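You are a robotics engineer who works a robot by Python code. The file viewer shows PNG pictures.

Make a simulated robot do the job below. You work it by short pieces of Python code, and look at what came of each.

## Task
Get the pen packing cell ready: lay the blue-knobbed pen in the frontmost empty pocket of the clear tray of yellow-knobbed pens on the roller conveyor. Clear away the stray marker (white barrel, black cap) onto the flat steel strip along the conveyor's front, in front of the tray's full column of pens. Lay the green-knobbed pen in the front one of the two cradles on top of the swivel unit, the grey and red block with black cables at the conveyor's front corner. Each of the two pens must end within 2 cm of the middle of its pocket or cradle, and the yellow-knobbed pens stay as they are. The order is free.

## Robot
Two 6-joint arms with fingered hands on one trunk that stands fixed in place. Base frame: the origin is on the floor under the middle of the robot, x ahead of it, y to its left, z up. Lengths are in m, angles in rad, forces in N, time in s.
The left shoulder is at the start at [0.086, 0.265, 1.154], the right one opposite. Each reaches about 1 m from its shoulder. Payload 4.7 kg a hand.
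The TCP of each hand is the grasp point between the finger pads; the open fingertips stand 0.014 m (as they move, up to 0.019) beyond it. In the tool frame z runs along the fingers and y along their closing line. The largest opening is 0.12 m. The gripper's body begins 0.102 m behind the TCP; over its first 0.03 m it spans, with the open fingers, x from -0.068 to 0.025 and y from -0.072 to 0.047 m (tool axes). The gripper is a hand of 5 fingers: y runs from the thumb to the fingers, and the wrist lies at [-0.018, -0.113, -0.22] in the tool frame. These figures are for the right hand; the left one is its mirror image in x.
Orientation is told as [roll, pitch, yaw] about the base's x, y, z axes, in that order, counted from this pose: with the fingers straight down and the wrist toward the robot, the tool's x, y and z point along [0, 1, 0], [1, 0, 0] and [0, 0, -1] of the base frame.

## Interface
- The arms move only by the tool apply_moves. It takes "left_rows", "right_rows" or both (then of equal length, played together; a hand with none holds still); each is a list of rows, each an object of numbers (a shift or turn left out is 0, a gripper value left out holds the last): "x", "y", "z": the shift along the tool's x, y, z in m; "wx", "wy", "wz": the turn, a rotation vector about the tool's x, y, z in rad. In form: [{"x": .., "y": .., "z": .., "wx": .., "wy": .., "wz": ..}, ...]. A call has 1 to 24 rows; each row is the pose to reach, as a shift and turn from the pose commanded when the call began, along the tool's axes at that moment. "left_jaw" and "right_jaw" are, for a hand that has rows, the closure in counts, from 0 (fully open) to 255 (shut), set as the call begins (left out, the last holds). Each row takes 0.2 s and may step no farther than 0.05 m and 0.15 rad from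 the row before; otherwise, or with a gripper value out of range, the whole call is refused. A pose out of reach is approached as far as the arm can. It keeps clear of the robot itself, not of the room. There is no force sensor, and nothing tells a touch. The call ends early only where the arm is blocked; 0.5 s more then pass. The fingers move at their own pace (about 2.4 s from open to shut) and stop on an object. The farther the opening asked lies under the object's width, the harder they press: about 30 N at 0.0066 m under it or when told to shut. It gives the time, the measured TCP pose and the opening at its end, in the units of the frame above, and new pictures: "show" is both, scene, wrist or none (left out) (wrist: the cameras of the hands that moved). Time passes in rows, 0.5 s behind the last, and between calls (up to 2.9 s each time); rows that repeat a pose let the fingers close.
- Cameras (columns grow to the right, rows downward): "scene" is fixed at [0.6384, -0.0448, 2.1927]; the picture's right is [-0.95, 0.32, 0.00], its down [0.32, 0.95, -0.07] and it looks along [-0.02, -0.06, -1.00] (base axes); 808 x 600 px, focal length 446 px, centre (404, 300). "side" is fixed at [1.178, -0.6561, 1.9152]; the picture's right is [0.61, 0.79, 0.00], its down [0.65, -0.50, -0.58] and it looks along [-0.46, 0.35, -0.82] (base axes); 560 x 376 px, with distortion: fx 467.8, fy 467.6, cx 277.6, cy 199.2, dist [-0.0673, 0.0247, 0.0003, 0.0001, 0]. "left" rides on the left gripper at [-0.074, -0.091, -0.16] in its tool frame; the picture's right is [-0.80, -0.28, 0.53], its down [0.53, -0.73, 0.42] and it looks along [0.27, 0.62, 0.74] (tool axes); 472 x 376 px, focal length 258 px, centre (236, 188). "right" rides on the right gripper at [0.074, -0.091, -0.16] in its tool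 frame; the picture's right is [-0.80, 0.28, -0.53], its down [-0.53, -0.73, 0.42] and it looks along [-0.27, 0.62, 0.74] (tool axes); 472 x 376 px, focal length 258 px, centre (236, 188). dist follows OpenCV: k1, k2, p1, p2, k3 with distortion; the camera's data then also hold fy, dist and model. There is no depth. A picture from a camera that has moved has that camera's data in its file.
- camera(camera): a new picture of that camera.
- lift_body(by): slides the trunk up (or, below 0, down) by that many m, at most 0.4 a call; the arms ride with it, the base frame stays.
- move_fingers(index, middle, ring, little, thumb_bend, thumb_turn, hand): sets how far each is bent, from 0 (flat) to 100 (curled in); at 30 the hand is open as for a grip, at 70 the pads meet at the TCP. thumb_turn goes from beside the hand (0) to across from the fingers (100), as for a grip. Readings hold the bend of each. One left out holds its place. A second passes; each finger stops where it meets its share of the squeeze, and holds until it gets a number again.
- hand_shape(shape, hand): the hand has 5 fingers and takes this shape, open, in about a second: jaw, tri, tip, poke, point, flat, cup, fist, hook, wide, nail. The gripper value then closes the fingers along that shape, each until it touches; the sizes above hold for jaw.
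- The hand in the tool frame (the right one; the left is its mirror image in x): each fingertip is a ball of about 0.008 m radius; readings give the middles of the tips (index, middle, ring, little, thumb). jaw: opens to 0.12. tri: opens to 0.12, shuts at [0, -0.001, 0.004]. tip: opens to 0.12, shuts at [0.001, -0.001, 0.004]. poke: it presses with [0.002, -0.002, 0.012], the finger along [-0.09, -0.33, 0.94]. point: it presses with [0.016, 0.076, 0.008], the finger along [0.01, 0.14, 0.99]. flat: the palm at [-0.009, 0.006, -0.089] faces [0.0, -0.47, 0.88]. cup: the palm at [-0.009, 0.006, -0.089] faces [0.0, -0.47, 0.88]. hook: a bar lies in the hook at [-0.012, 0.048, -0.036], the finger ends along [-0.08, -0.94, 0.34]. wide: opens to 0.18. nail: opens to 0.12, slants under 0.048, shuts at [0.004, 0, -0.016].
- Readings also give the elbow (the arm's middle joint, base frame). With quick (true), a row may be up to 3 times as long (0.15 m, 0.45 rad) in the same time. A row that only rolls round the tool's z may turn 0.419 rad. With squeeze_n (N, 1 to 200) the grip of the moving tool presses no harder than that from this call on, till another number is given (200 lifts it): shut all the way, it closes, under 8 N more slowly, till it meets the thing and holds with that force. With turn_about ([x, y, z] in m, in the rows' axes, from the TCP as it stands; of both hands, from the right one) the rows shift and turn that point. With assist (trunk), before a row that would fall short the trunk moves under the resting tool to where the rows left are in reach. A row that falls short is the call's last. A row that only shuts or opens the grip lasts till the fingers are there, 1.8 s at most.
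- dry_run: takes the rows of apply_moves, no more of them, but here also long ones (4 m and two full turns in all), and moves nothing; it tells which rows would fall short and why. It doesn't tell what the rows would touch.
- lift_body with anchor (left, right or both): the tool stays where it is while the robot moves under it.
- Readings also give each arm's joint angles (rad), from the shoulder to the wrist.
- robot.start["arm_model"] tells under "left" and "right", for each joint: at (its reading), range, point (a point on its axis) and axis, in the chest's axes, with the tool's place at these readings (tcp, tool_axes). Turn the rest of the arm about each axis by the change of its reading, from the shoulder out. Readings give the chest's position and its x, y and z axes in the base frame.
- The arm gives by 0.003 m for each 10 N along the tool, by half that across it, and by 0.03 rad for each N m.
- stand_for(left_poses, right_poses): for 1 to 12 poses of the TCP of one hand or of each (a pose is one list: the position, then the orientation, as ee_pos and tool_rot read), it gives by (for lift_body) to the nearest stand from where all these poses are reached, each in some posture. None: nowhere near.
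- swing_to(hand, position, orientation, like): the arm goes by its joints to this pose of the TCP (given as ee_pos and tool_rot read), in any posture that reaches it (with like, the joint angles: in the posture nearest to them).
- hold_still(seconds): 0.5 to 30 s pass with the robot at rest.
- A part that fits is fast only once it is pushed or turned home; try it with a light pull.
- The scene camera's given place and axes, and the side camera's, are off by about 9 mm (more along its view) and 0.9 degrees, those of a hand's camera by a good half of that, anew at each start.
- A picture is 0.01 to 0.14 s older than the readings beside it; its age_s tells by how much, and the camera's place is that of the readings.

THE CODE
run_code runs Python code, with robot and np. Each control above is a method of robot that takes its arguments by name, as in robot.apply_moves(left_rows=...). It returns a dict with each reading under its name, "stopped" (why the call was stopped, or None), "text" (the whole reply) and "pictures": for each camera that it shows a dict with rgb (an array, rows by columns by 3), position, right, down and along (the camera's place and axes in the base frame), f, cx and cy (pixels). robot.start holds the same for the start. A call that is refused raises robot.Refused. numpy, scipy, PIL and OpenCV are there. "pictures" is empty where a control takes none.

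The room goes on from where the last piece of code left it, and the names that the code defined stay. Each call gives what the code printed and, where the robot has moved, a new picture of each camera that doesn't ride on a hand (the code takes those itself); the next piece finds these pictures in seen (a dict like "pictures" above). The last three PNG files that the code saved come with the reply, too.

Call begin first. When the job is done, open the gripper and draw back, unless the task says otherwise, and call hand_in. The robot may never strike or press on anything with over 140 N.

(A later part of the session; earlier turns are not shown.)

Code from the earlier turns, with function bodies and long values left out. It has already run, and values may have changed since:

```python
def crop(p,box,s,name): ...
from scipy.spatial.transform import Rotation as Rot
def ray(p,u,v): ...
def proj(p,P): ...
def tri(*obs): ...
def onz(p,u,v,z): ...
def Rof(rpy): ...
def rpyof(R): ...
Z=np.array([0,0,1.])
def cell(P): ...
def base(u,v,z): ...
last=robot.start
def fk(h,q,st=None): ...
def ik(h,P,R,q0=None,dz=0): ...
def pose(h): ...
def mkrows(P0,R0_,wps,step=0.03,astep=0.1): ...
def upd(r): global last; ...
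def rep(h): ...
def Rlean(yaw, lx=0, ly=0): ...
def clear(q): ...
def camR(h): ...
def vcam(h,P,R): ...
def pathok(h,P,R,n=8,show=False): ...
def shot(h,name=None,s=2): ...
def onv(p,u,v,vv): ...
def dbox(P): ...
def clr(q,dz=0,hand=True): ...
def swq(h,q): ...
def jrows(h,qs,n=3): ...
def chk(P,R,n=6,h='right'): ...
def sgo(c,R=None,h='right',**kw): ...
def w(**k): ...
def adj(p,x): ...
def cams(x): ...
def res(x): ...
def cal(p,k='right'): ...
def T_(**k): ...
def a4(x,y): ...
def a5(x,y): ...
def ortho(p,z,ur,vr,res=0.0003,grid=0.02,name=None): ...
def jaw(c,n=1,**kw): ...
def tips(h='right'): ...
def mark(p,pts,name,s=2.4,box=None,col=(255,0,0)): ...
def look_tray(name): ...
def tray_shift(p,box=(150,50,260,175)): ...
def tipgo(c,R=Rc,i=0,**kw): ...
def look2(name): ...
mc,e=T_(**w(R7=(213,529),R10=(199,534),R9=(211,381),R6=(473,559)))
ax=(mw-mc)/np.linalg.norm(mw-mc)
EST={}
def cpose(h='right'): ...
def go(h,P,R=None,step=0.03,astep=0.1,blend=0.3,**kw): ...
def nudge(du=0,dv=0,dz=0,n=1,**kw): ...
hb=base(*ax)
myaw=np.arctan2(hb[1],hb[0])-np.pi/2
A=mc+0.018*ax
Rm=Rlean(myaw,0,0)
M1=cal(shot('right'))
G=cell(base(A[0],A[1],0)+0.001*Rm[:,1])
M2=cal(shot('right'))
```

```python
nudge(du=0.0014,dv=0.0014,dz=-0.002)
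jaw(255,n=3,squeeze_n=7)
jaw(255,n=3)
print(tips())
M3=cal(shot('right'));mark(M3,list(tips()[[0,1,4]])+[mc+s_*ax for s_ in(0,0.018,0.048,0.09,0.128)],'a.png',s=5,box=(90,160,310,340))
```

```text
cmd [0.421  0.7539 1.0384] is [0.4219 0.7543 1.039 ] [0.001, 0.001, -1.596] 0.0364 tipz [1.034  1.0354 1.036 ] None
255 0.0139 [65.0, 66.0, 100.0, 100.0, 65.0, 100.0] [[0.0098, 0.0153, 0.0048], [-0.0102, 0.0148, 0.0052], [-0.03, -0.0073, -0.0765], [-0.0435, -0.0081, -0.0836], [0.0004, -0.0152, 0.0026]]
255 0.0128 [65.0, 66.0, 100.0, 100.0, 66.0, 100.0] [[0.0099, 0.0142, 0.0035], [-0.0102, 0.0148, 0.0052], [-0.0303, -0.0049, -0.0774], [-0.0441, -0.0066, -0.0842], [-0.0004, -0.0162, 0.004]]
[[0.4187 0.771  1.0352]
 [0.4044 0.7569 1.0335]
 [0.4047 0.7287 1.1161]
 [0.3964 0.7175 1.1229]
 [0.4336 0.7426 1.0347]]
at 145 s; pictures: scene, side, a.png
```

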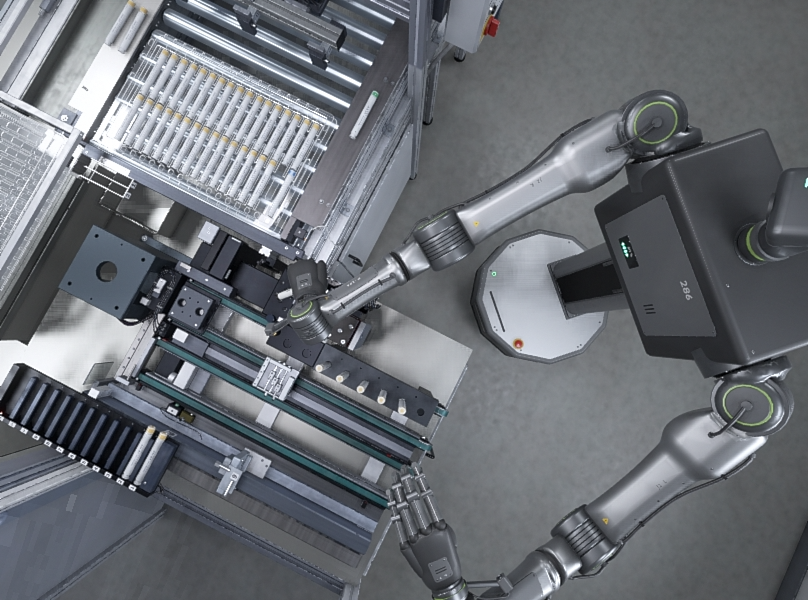

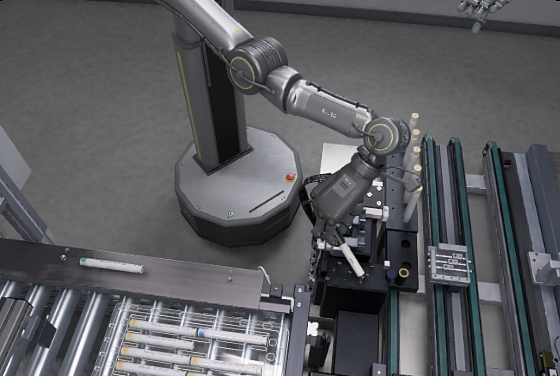

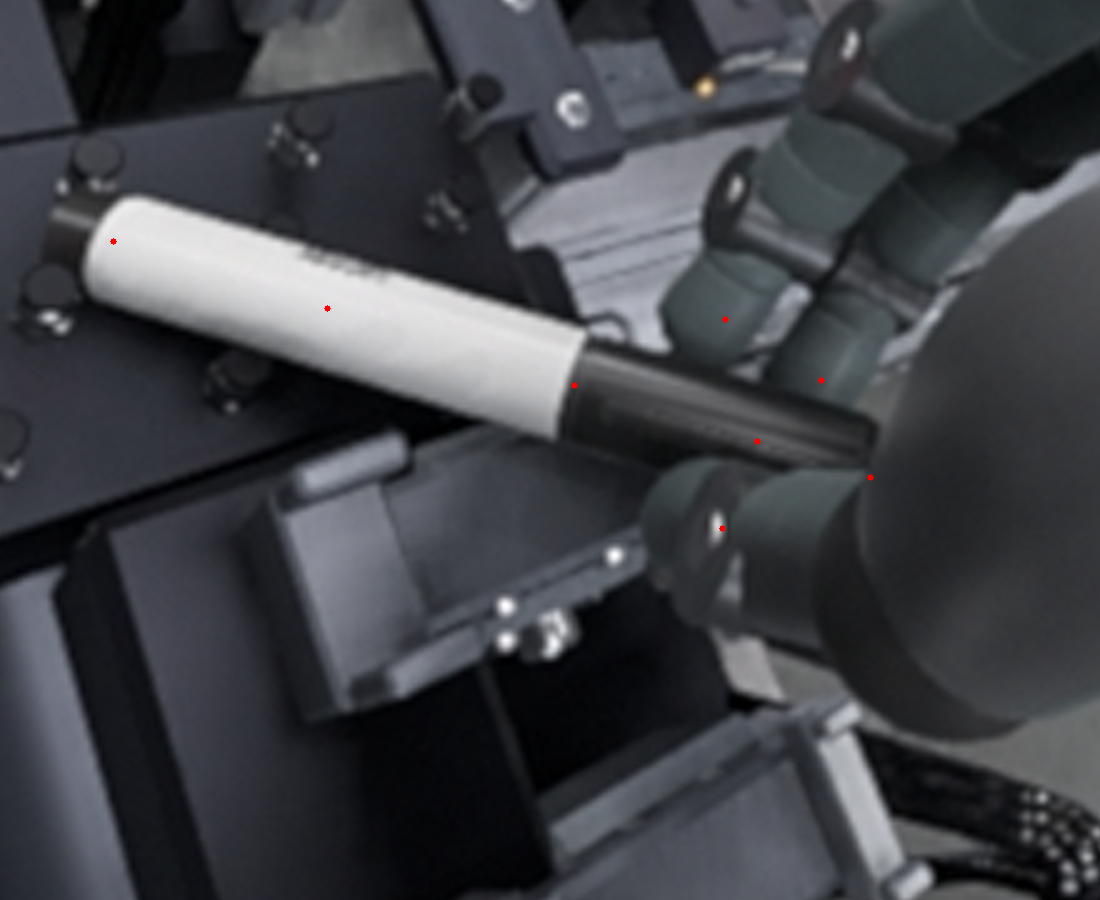

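```python
nudge(dz=0.012,n=4)
M4=cal(shot('right'));crop(M4,(90,160,310,340),5,'a.png');print(last['right_fingertips'])
```

```text
cmd [0.421  0.7539 1.0504] is [0.4209 0.7541 1.0511] [0.001, 0.001, -1.597] 0.0127 tipz [1.0476 1.0459 1.0471] None
[[0.01, 0.0142, 0.0035], [-0.0102, 0.0148, 0.0052], [-0.0303, -0.0049, -0.0774], [-0.0441, -0.0066, -0.0842], [-0.0004, -0.0162, 0.004]]
at 146 s; pictures: scene, side, a.png
```

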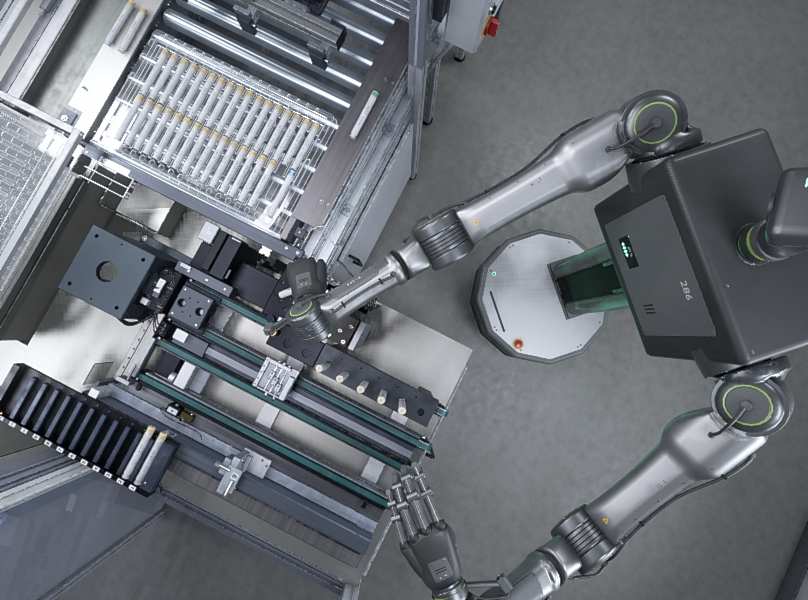

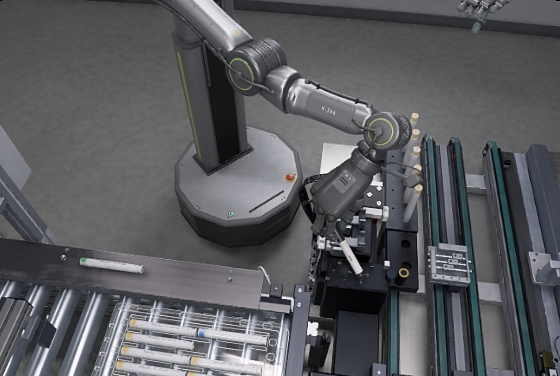

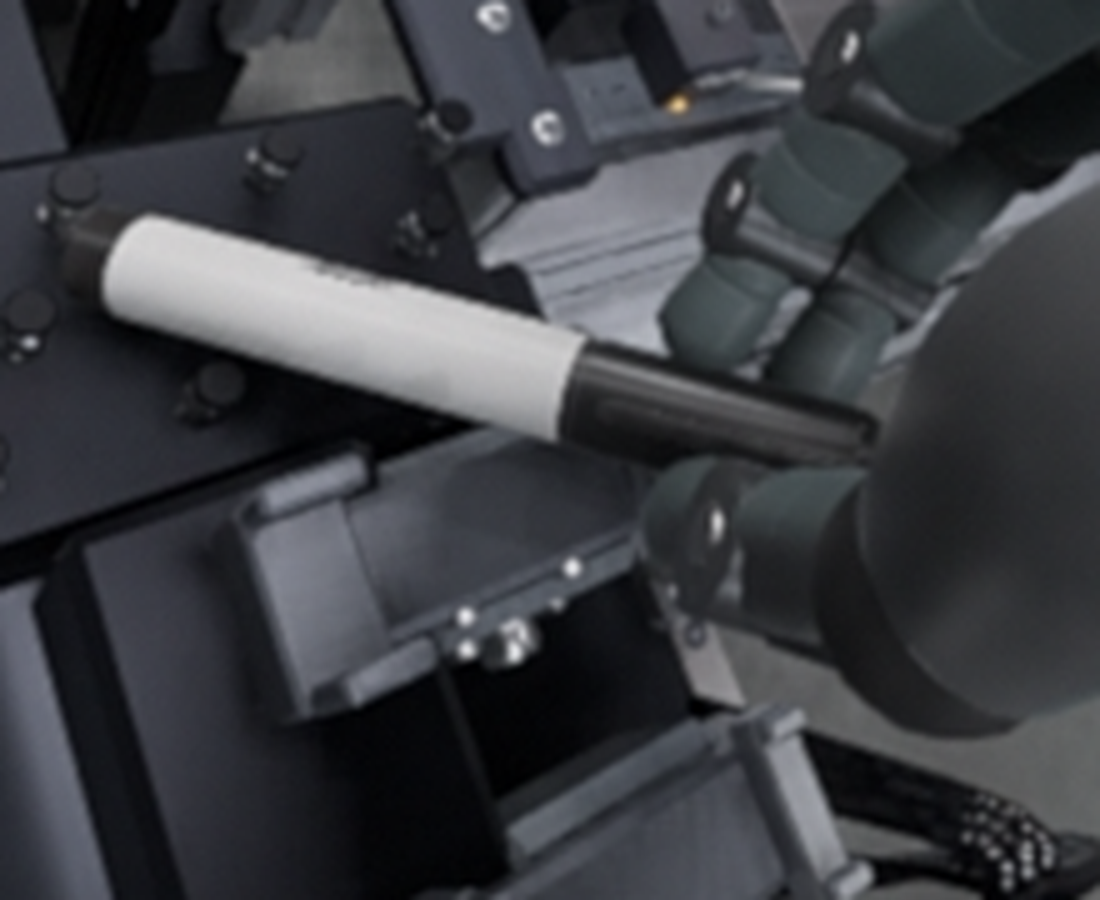

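```python
nudge(dz=0.02,n=4)
M5=cal(shot('right'));crop(M5,(90,160,310,340),4,'a.png')
nudge(dz=0.02,n=4)
M6=cal(shot('right'));crop(M6,(90,160,310,340),4,'b.png');print(last['right_fingertips'])
```

```text
cmd [0.421  0.7539 1.0704] is [0.4204 0.7542 1.0717] [0.001, 0.001, -1.596] 0.0124 tipz [1.0682 1.0665 1.0677] None
cmd [0.421  0.7539 1.0904] is [0.4198 0.7536 1.091 ] [0.001, 0.001, -1.596] 0.0125 tipz [1.0853 1.0876 1.087 ] None
[[0.0102, 0.0141, 0.0057], [-0.01, 0.0145, 0.0034], [-0.0303, -0.0049, -0.0774], [-0.0441, -0.0066, -0.0842], [-0.0004, -0.0162, 0.004]]
at 149 s; pictures: scene, side, a.png, b.png
```

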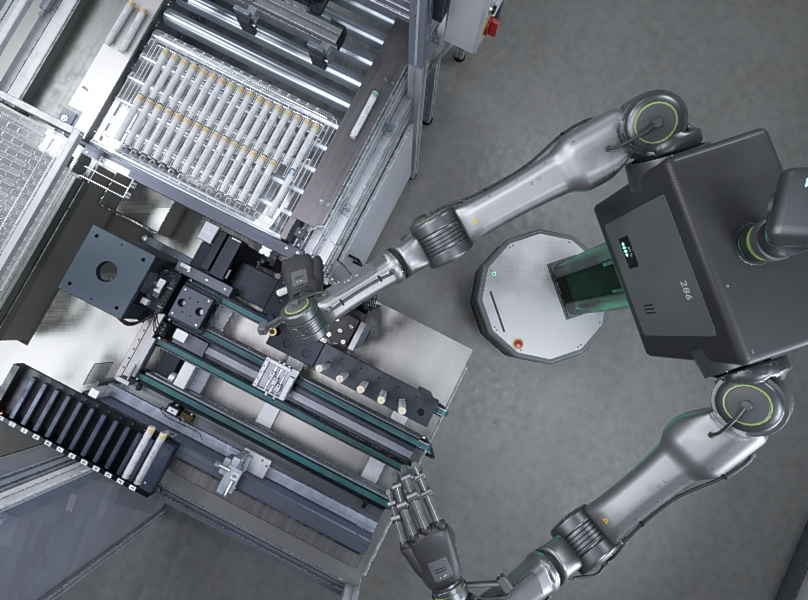

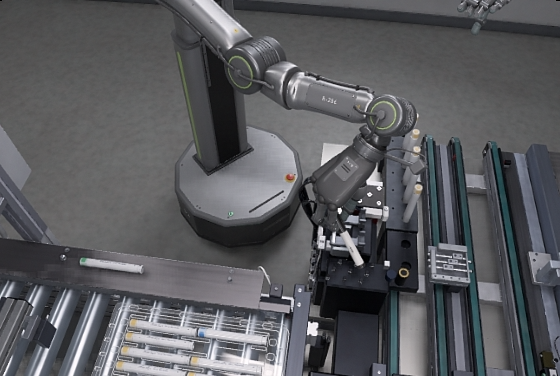

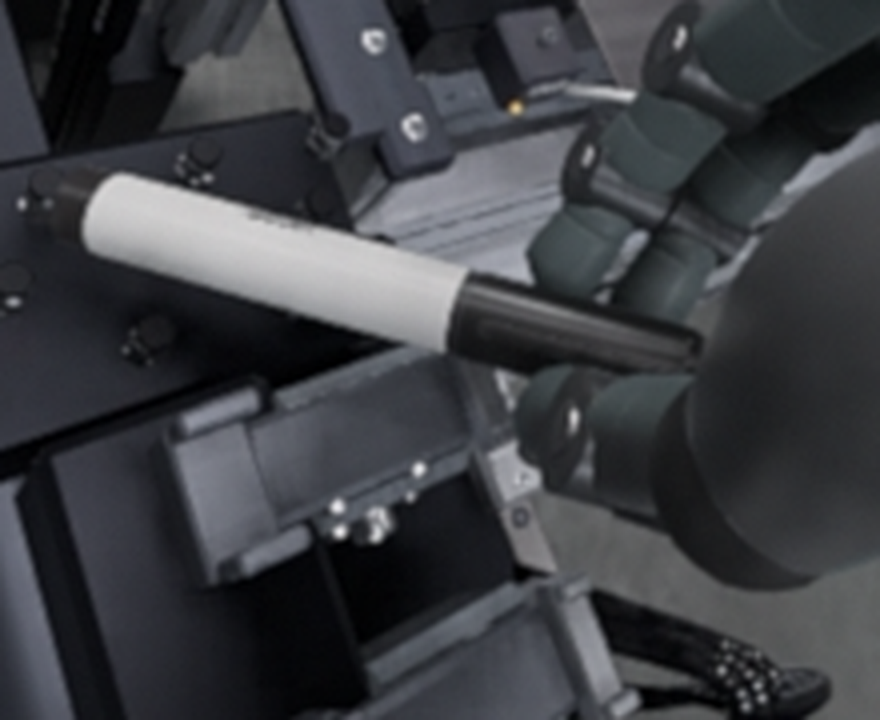

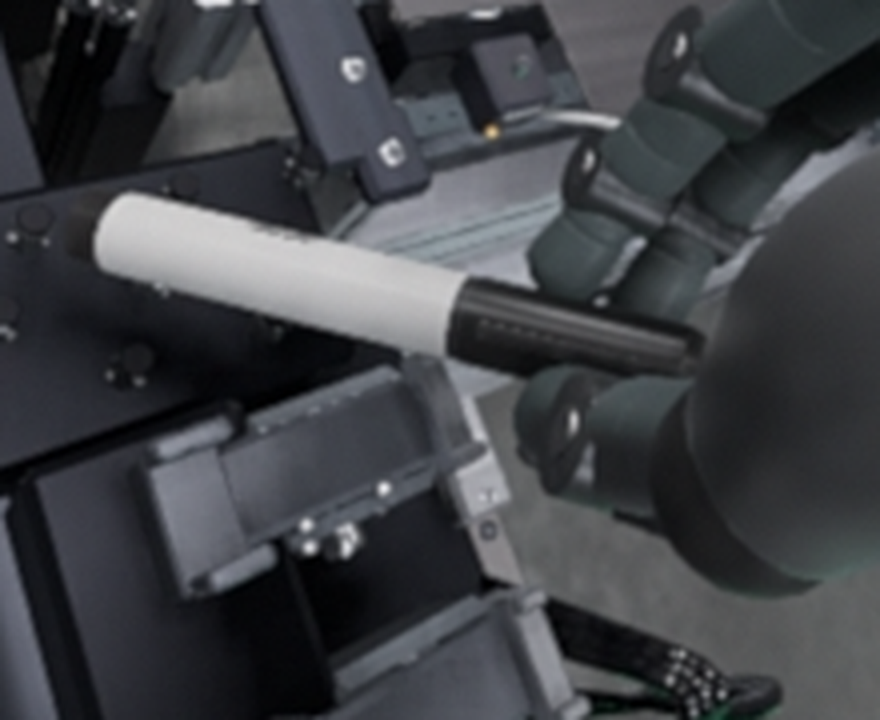

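```python
sgo((0.30,0.85,1.085),Rlean(-0.95,0,0.15),step=0.02,astep=0.08)
M7=cal(shot('right'));crop(M7,(90,160,310,340),4,'a.png')
sgo((0.12,0.865,1.06),Rlean(-np.pi/4,0,0.3),step=0.025,astep=0.08)
M8=cal(shot('right','b.png',2.4));print(last['right_fingertips'])
```

```text
right t 152.5 pos [0.811, -0.3889, 1.0858] cell [0.2985 0.8485 1.0858] rot [0.145, 0.003, -0.946] w 0.0131 elbow [0.4189, -0.3707, 1.1439] q [0.81, 0.363, 0.0, 1.396, -0.108, -1.728, 0.993] stopped None
right t 154.7 pos [0.6957, -0.5252, 1.0608] cell [0.1206 0.8633 1.0608] rot [0.302, 0.002, -0.784] w 0.0132 elbow [0.2615, -0.5596, 1.1324] q [0.414, 0.791, 0.0, 1.728, 0.459, -1.487, 1.056] stopped None
[[0.0102, 0.0141, 0.0057], [-0.0105, 0.0147, 0.0041], [-0.0303, -0.0049, -0.0774], [-0.0441, -0.0066, -0.0842], [0.0001, -0.0155, 0.0026]]
at 155 s; pictures: scene, side, a.png, b.png
```

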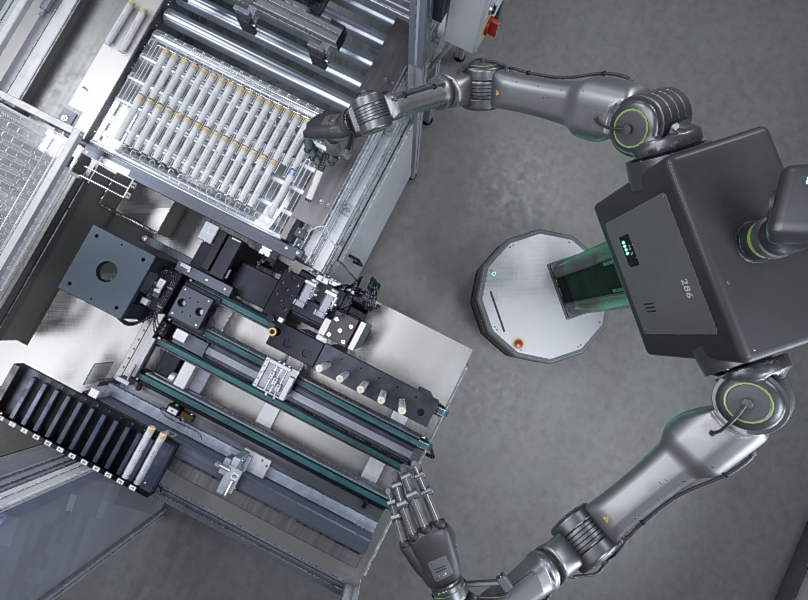

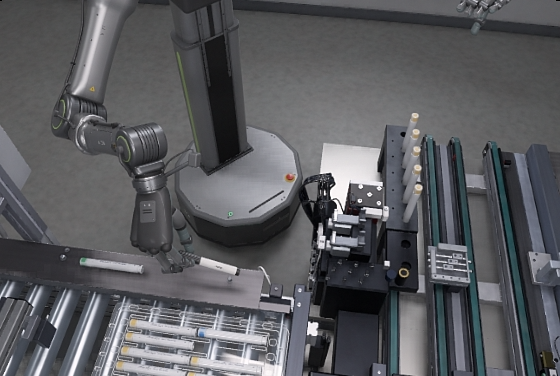

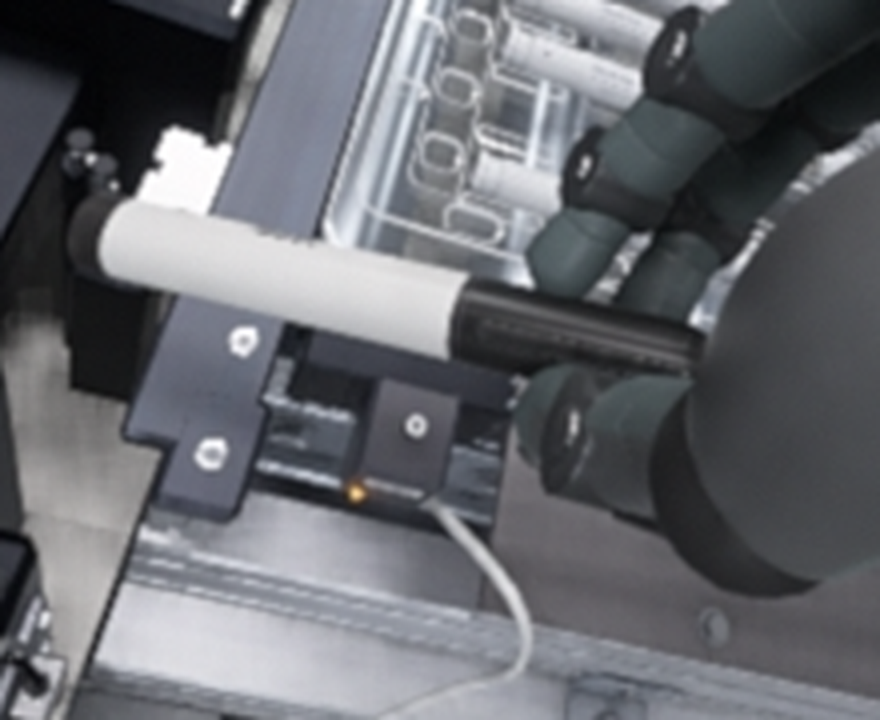

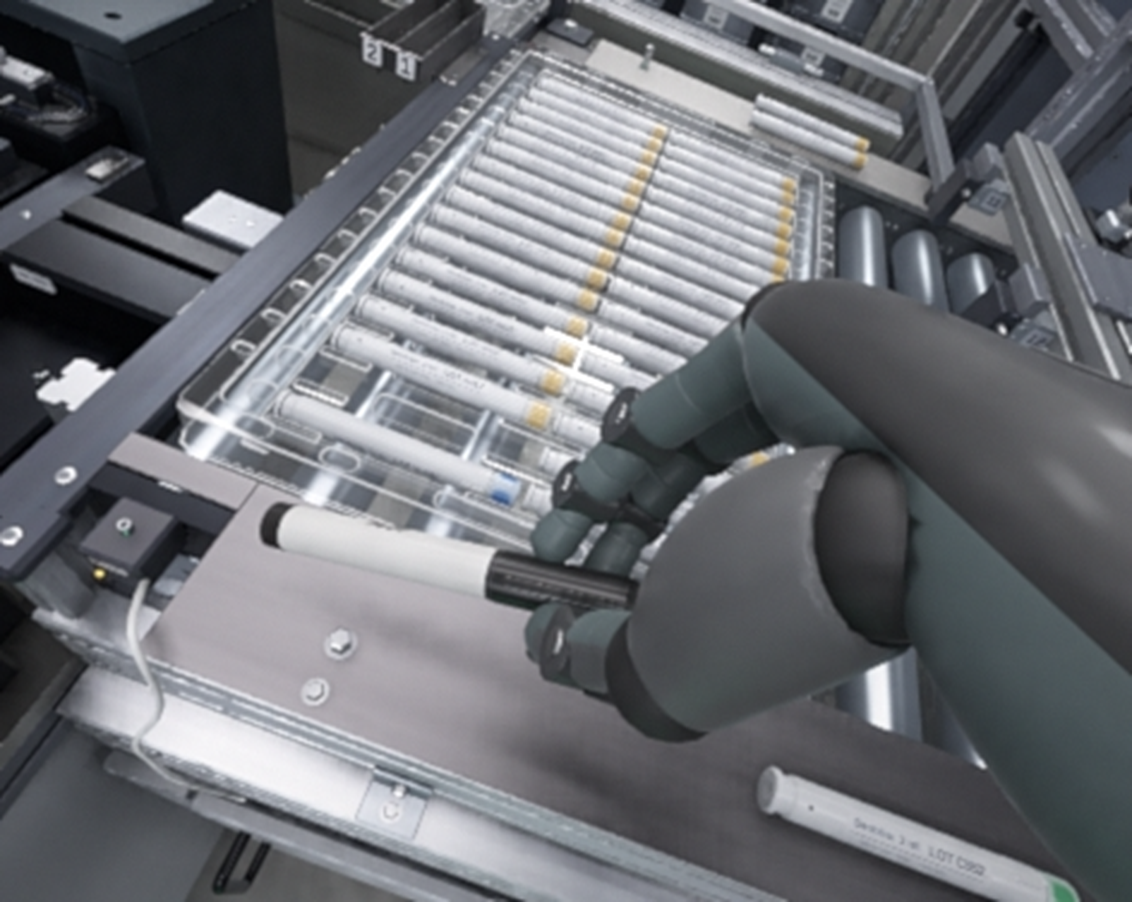

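```python
sdn=cal(seen['side'],'side');scn=cal(seen['scene'],'scene')
crop(sdn,(150,230,270,300),9,'a.png');crop(scn,(290,130,350,215),10,'b.png');crop(M8,(90,160,310,340),5,'c.png')
```

```text
at 155 s; pictures: a.png, b.png, c.png
```

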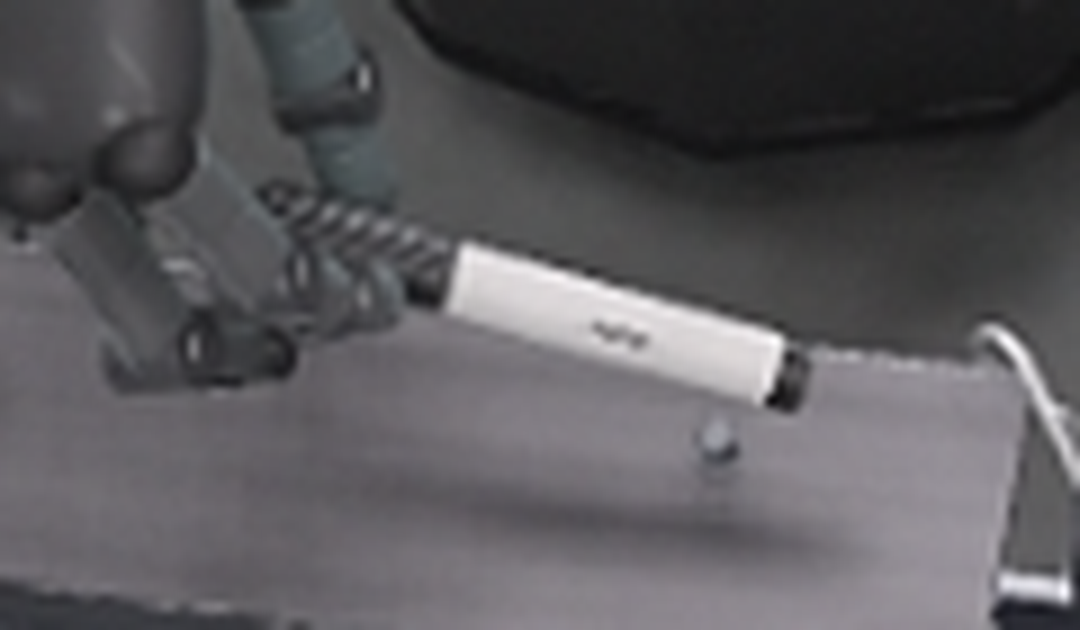

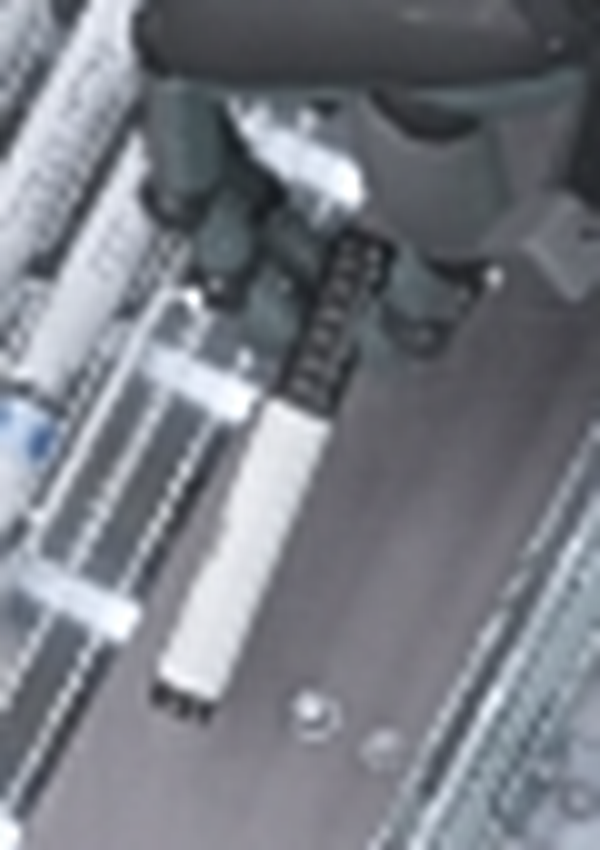

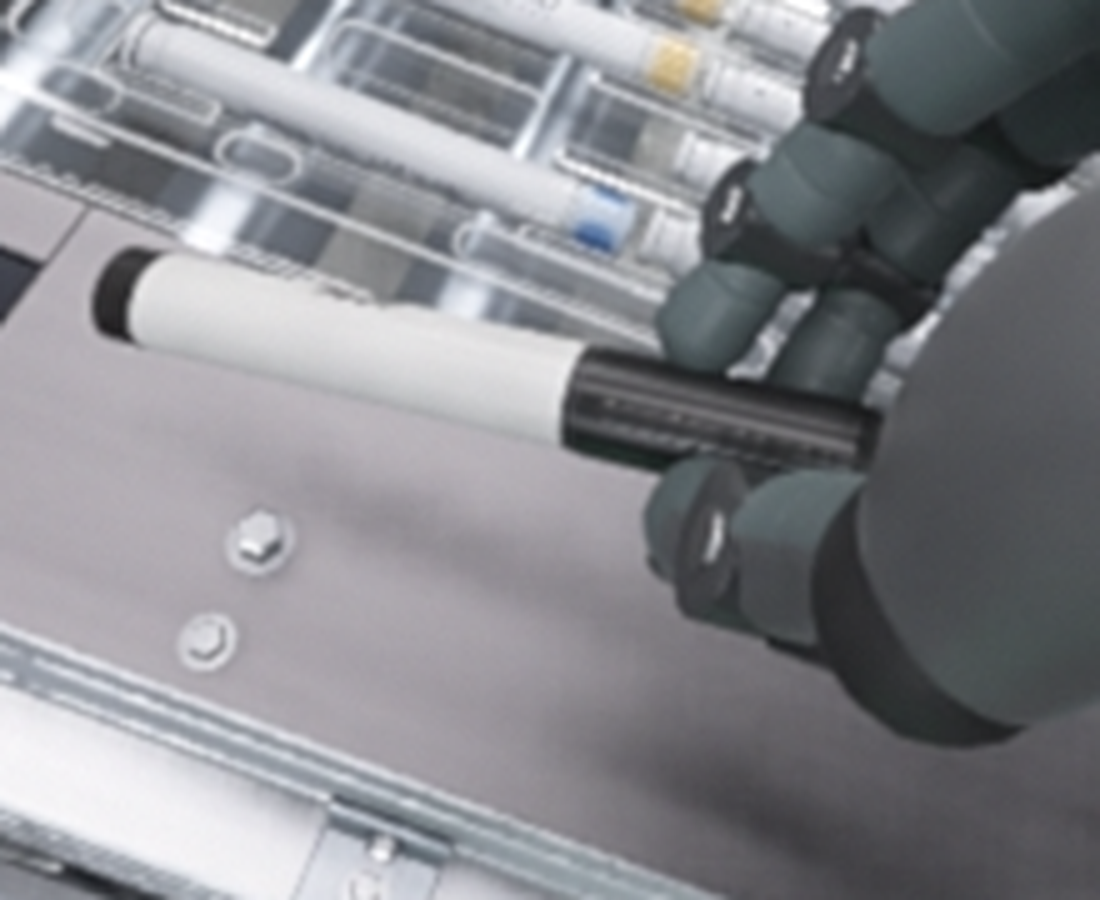

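```python
Xb,e1=tri((sdn,150+452/9,230+276/9),(scn,290+298/10,130+410/10),(M8,90+578/5,160+395/5))
Xw,e2=tri((sdn,150+773/9,230+372/9),(scn,290+189/10,130+688/10),(M8,90+150/5,160+300/5))
print(cell(Xb),e1,cell(Xw),e2)
P,R=pose('right');d=(Xw-Xb)/np.linalg.norm(Xw-Xb);mk_b=R.T@(Xb-P);mk_d=R.T@d;print('tool',mk_b,mk_d,np.degrees(np.arctan2(mk_d[2],mk_d[0])),'cell dir',cell(d))
print(last['chest position'],last['trunk travel left (down, up)'])
for ly in(0.35,0.45,0.6):
  for lx in(0,0.15):
   for u in(0.03,0.045):
    Rp=Rlean(-np.pi/4,lx,ly)
    q,e,pts=ik('right',base(u,0.865,0.965),Rp,dz=0.07);print(ly,lx,u,round(e,4),pts[3],clr(q,0.07,hand=False)[:3])
```

```text
[0.1456 0.8655 1.0461] [0.0004, 0.0008, 0.0012] [0.2197 0.8655 1.0191] [0.0014, 0.0008, 0.0019]
tool [0.0195 0.0022 0.0215] [0.7953 0.0019 0.6062] 37.316172621296 cell dir [ 0.9396 -0.0001 -0.3422]
[0.0071, -0.0004, 1.3862] [-0.864, 0.076]
0.35 0 0.03 0.0 [ 0.1603 -0.5589  1.1549] [0.132  0.1324 0.1306]
0.35 0 0.045 0.0 [ 0.171  -0.55    1.1496] [0.1419 0.1413 0.1395]
0.35 0.15 0.03 0.0 [ 0.1823 -0.5685  1.1715] [0.1135 0.1214 0.122 ]
0.35 0.15 0.045 0.0 [ 0.1929 -0.56    1.1667] [0.1249 0.1315 0.1321]
0.45 0 0.03 0.0 [ 0.1467 -0.5656  1.158 ] [0.12   0.1229 0.1224]
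0.45 0 0.045 0.0 [ 0.1572 -0.5571  1.1523] [0.1311 0.1334 0.1326]
0.45 0.15 0.03 0.0 [ 0.1684 -0.5752  1.174 ] [0.1011 0.113  0.1143]
0.45 0.15 0.045 0.0 [ 0.1787 -0.5672  1.1689] [0.1112 0.1217 0.1229]
0.6 0 0.03 0.0 [ 0.1296 -0.5714  1.1605] [0.1038 0.1133 0.1139]
0.6 0 0.045 0.0 [ 0.1395 -0.5637  1.1546] [0.1139 0.1219 0.1223]
0.6 0.15 0.03 0.0 [ 0.1512 -0.5811  1.1755] [0.0828 0.1006 0.104 ]
0.6 0.15 0.045 0.0 [ 0.1608 -0.5738  1.1702] [0.0948 0.1106 0.1138]
at 155 s; pictures: none, as the robot has not moved
```

```python
Rp=Rlean(-np.pi/4,0,0.33)
sgo((0.08,0.864,1.015),Rp,step=0.012)
r=upd(robot.lift_body(by=0.065,anchor='right'));rep('right');EST.clear()
sgo((0.036,0.864,1.0),Rp,step=0.01)
M9=cal(shot('right','a.png',2.4));print(last['right_fingertips'])
crop(robot.camera(camera='side')['pictures']['side'],(70,190,250,310),6,'c.png')
```

```text
right t 156.9 pos [0.6687, -0.5558, 1.0153] cell [0.0798 0.8659 1.0153] rot [0.329, 0.002, -0.789] w 0.0111 elbow [0.2113, -0.5744, 1.1234] q [0.284, 0.833, 0.0, 1.719, 0.497, -1.33, 1.082] stopped None
right t 158.7 pos [0.6684, -0.5544, 1.0147] cell [0.0806 0.8647 1.0147] rot [0.329, 0.002, -0.789] w 0.012 elbow [0.1977, -0.55, 1.1565] q [0.244, 0.744, 0.0, 1.628, 0.422, -1.213, 1.031] stopped None
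right t 160.3 pos [0.6352, -0.5853, 1.0009] cell [0.0353 0.863  1.0009] rot [0.331, -0.003, -0.781] w 0.0123 elbow [0.1638, -0.5737, 1.1644] q [0.154, 0.812, 0.0, 1.632, 0.485, -1.115, 1.033] stopped None
[[0.0091, 0.014, 0.0042], [-0.01, 0.0147, 0.0051], [-0.0303, -0.0049, -0.0774], [-0.0441, -0.0066, -0.0842], [0.0006, -0.016, 0.0047]]
at 160 s; pictures: scene, side, a.png, c.png
```

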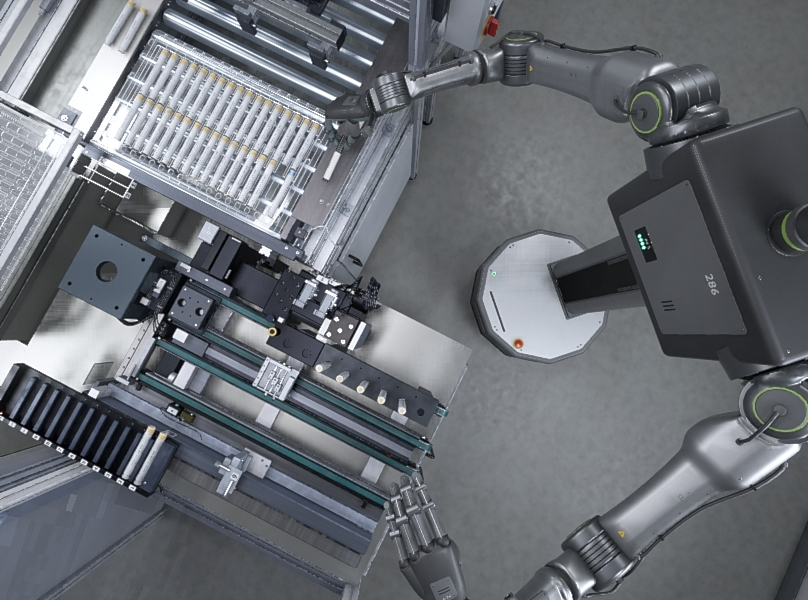

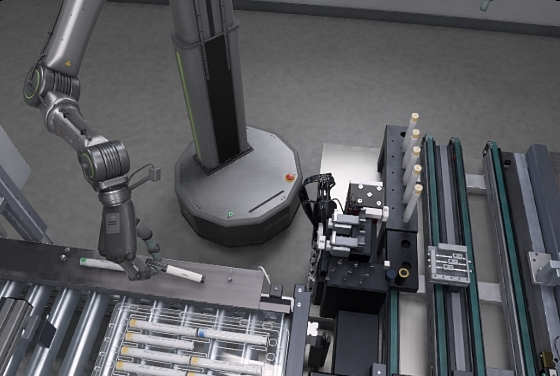

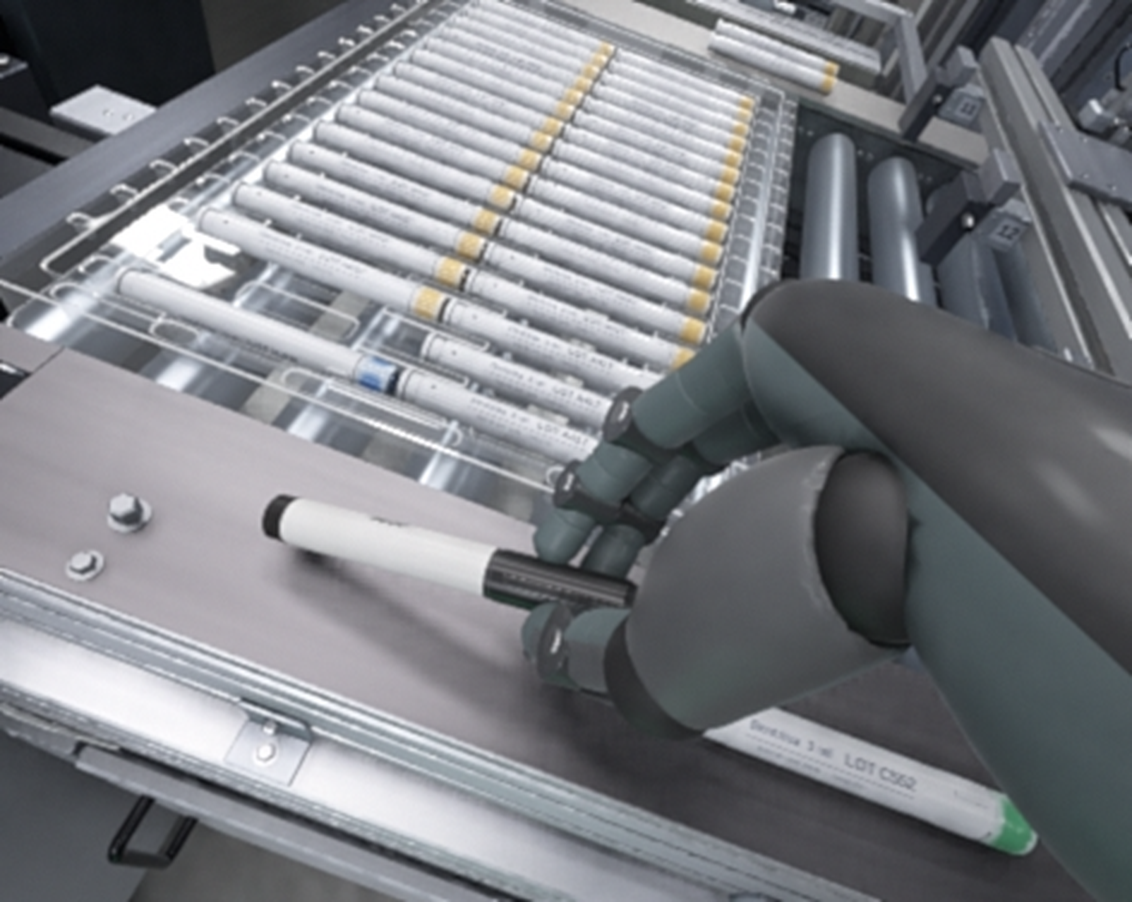

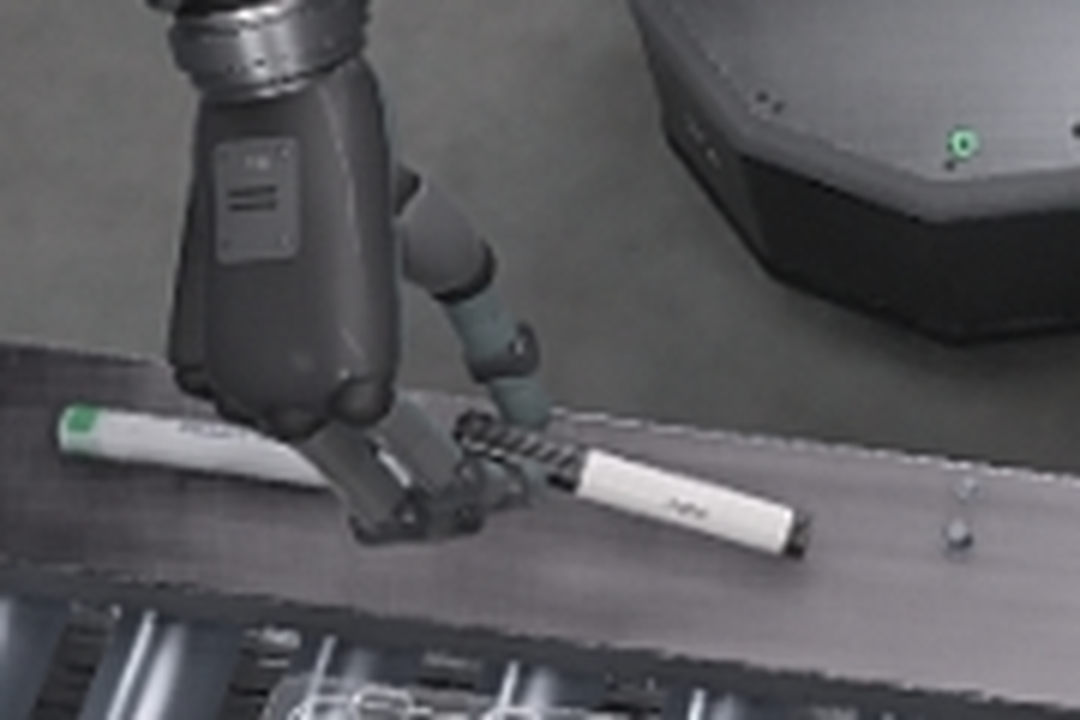

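```python
nudge(du=-0.003,dz=-0.018,n=6)
M10=cal(shot('right'));crop(M10,(90,160,450,376),3,'a.png');print(last['right_fingertips'])
nudge(du=-0.002,dz=-0.012,n=6)
M11=cal(shot('right'));crop(M11,(90,160,450,376),3,'b.png');print(last['right_fingertips'])
crop(robot.camera(camera='side')['pictures']['side'],(70,190,250,310),6,'c.png')
```

```text
cmd [0.0328 0.8637 0.9823] is [0.0343 0.8632 0.9833] [0.334, -0.004, -0.784] 0.0132 tipz [0.9829 0.9763 0.9809] None
[[0.0101, 0.0132, 0.004], [-0.0101, 0.015, 0.004], [-0.0303, -0.0049, -0.0774], [-0.0441, -0.0066, -0.0842], [0.0003, -0.0159, 0.0026]]
cmd [0.0308 0.8637 0.9703] is [0.0306 0.864  0.9706] [0.333, -0.005, -0.782] 0.0129 tipz [0.9699 0.9641 0.9672] None
[[0.0092, 0.0122, 0.004], [-0.0094, 0.0147, 0.0037], [-0.0303, -0.0049, -0.0774], [-0.0441, -0.0066, -0.0842], [-0.0003, -0.0156, 0.0034]]
at 164 s; pictures: scene, side, a.png, b.png, c.png
```

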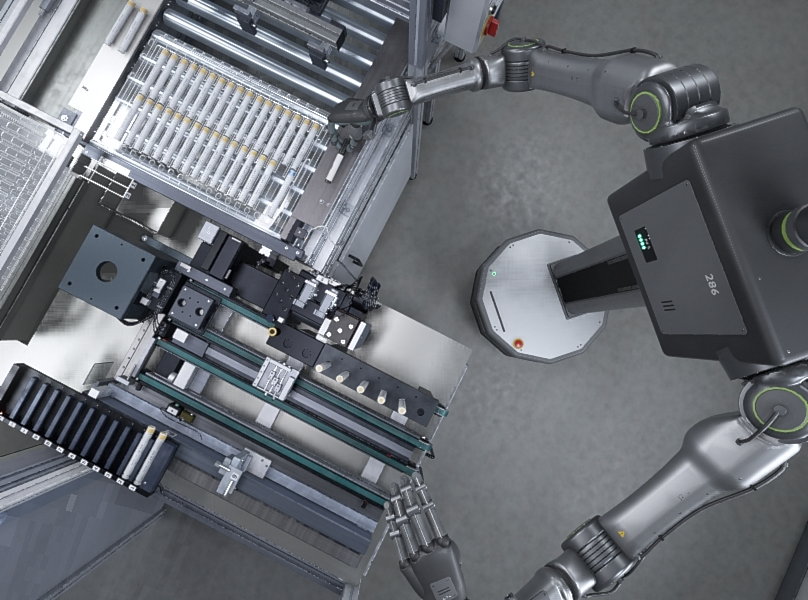

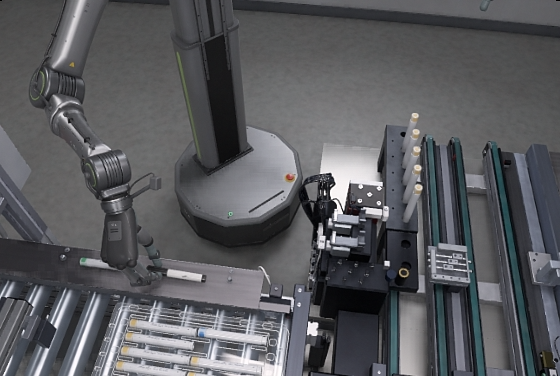

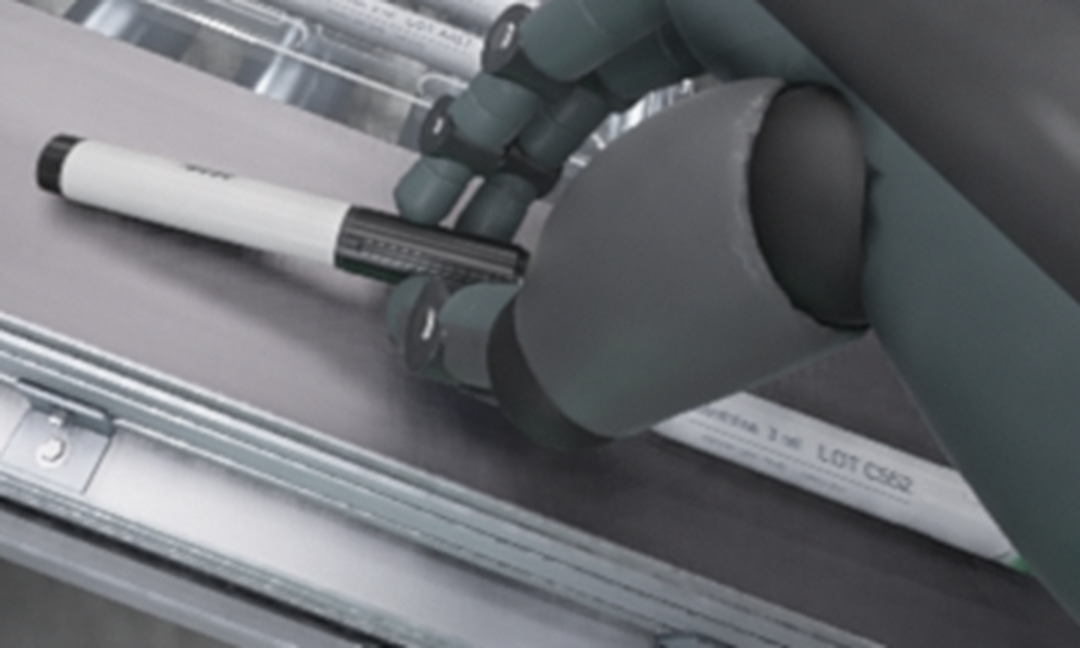

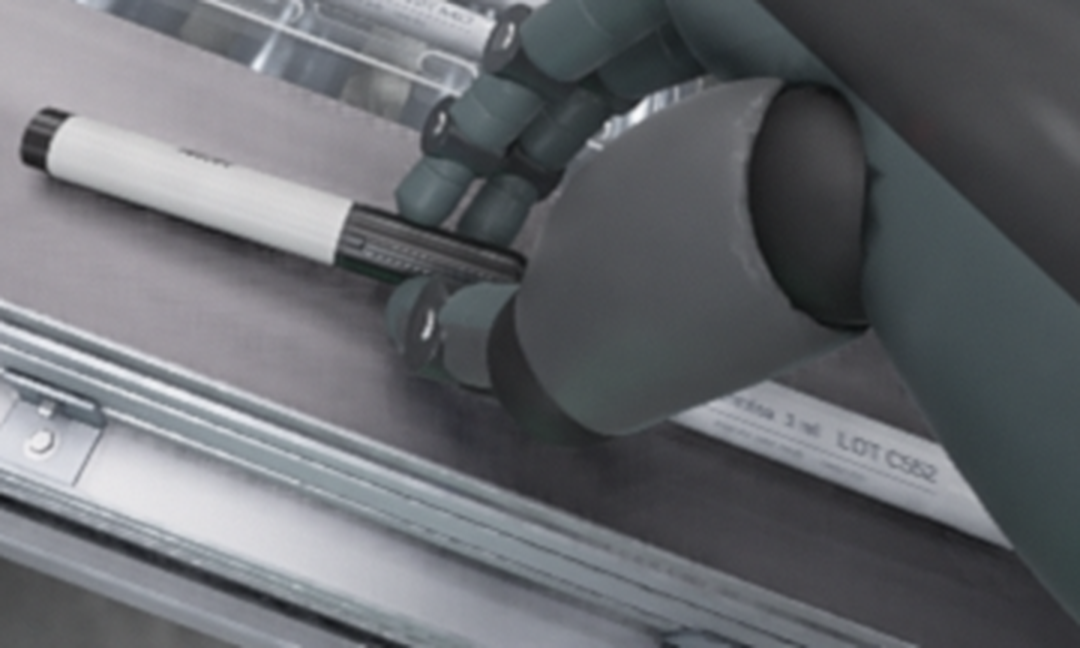

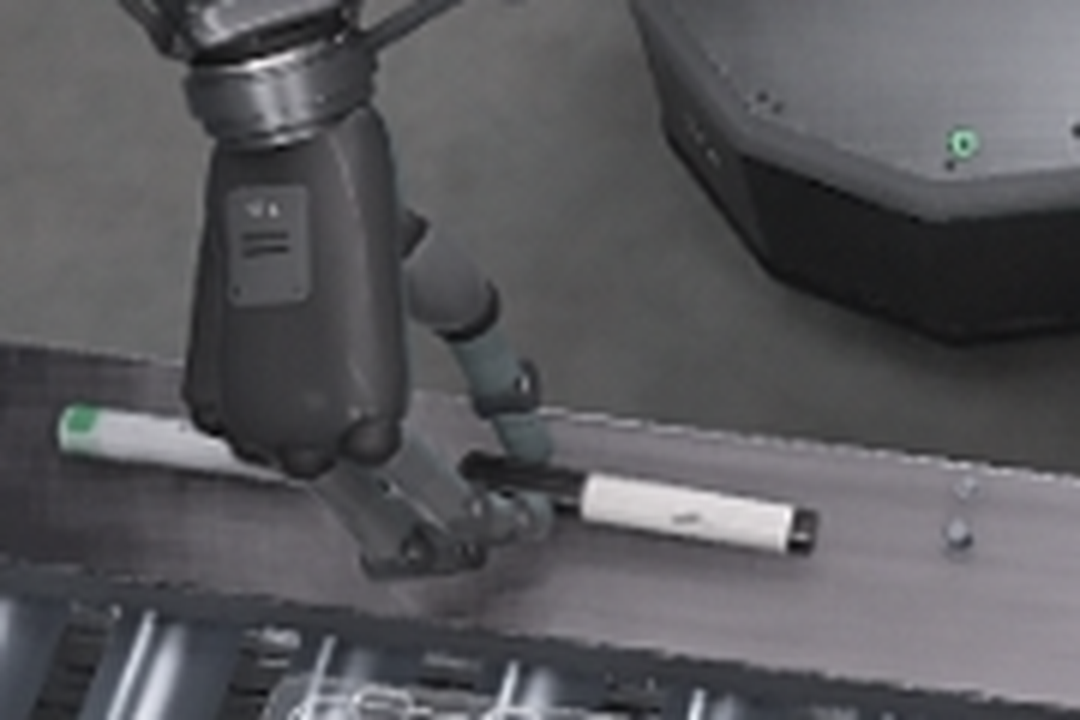

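```python
nudge(dz=-0.005,n=3)
nudge(dz=-0.002)
nudge(dz=-0.0015)
M12=cal(shot('right'));crop(M12,(90,160,450,376),3,'b.png');print(last['right_fingertips'])
```

```text
cmd [0.0308 0.8637 0.9653] is [0.0317 0.864  0.9662] [0.333, -0.005, -0.782] 0.0128 tipz [0.9655 0.9588 0.9628] None
cmd [0.0308 0.8637 0.9633] is [0.031  0.8633 0.964 ] [0.333, -0.005, -0.782] 0.0129 tipz [0.9633 0.9566 0.9606] None
cmd [0.0308 0.8637 0.9618] is [0.0313 0.8631 0.9635] [0.333, -0.005, -0.782] 0.0129 tipz [0.9628 0.9565 0.9594] None
[[0.0092, 0.0122, 0.004], [-0.0109, 0.0141, 0.0037], [-0.0303, -0.0049, -0.0774], [-0.0441, -0.0066, -0.0842], [-0.0005, -0.017, 0.0041]]
at 166 s; pictures: scene, side, b.png
```

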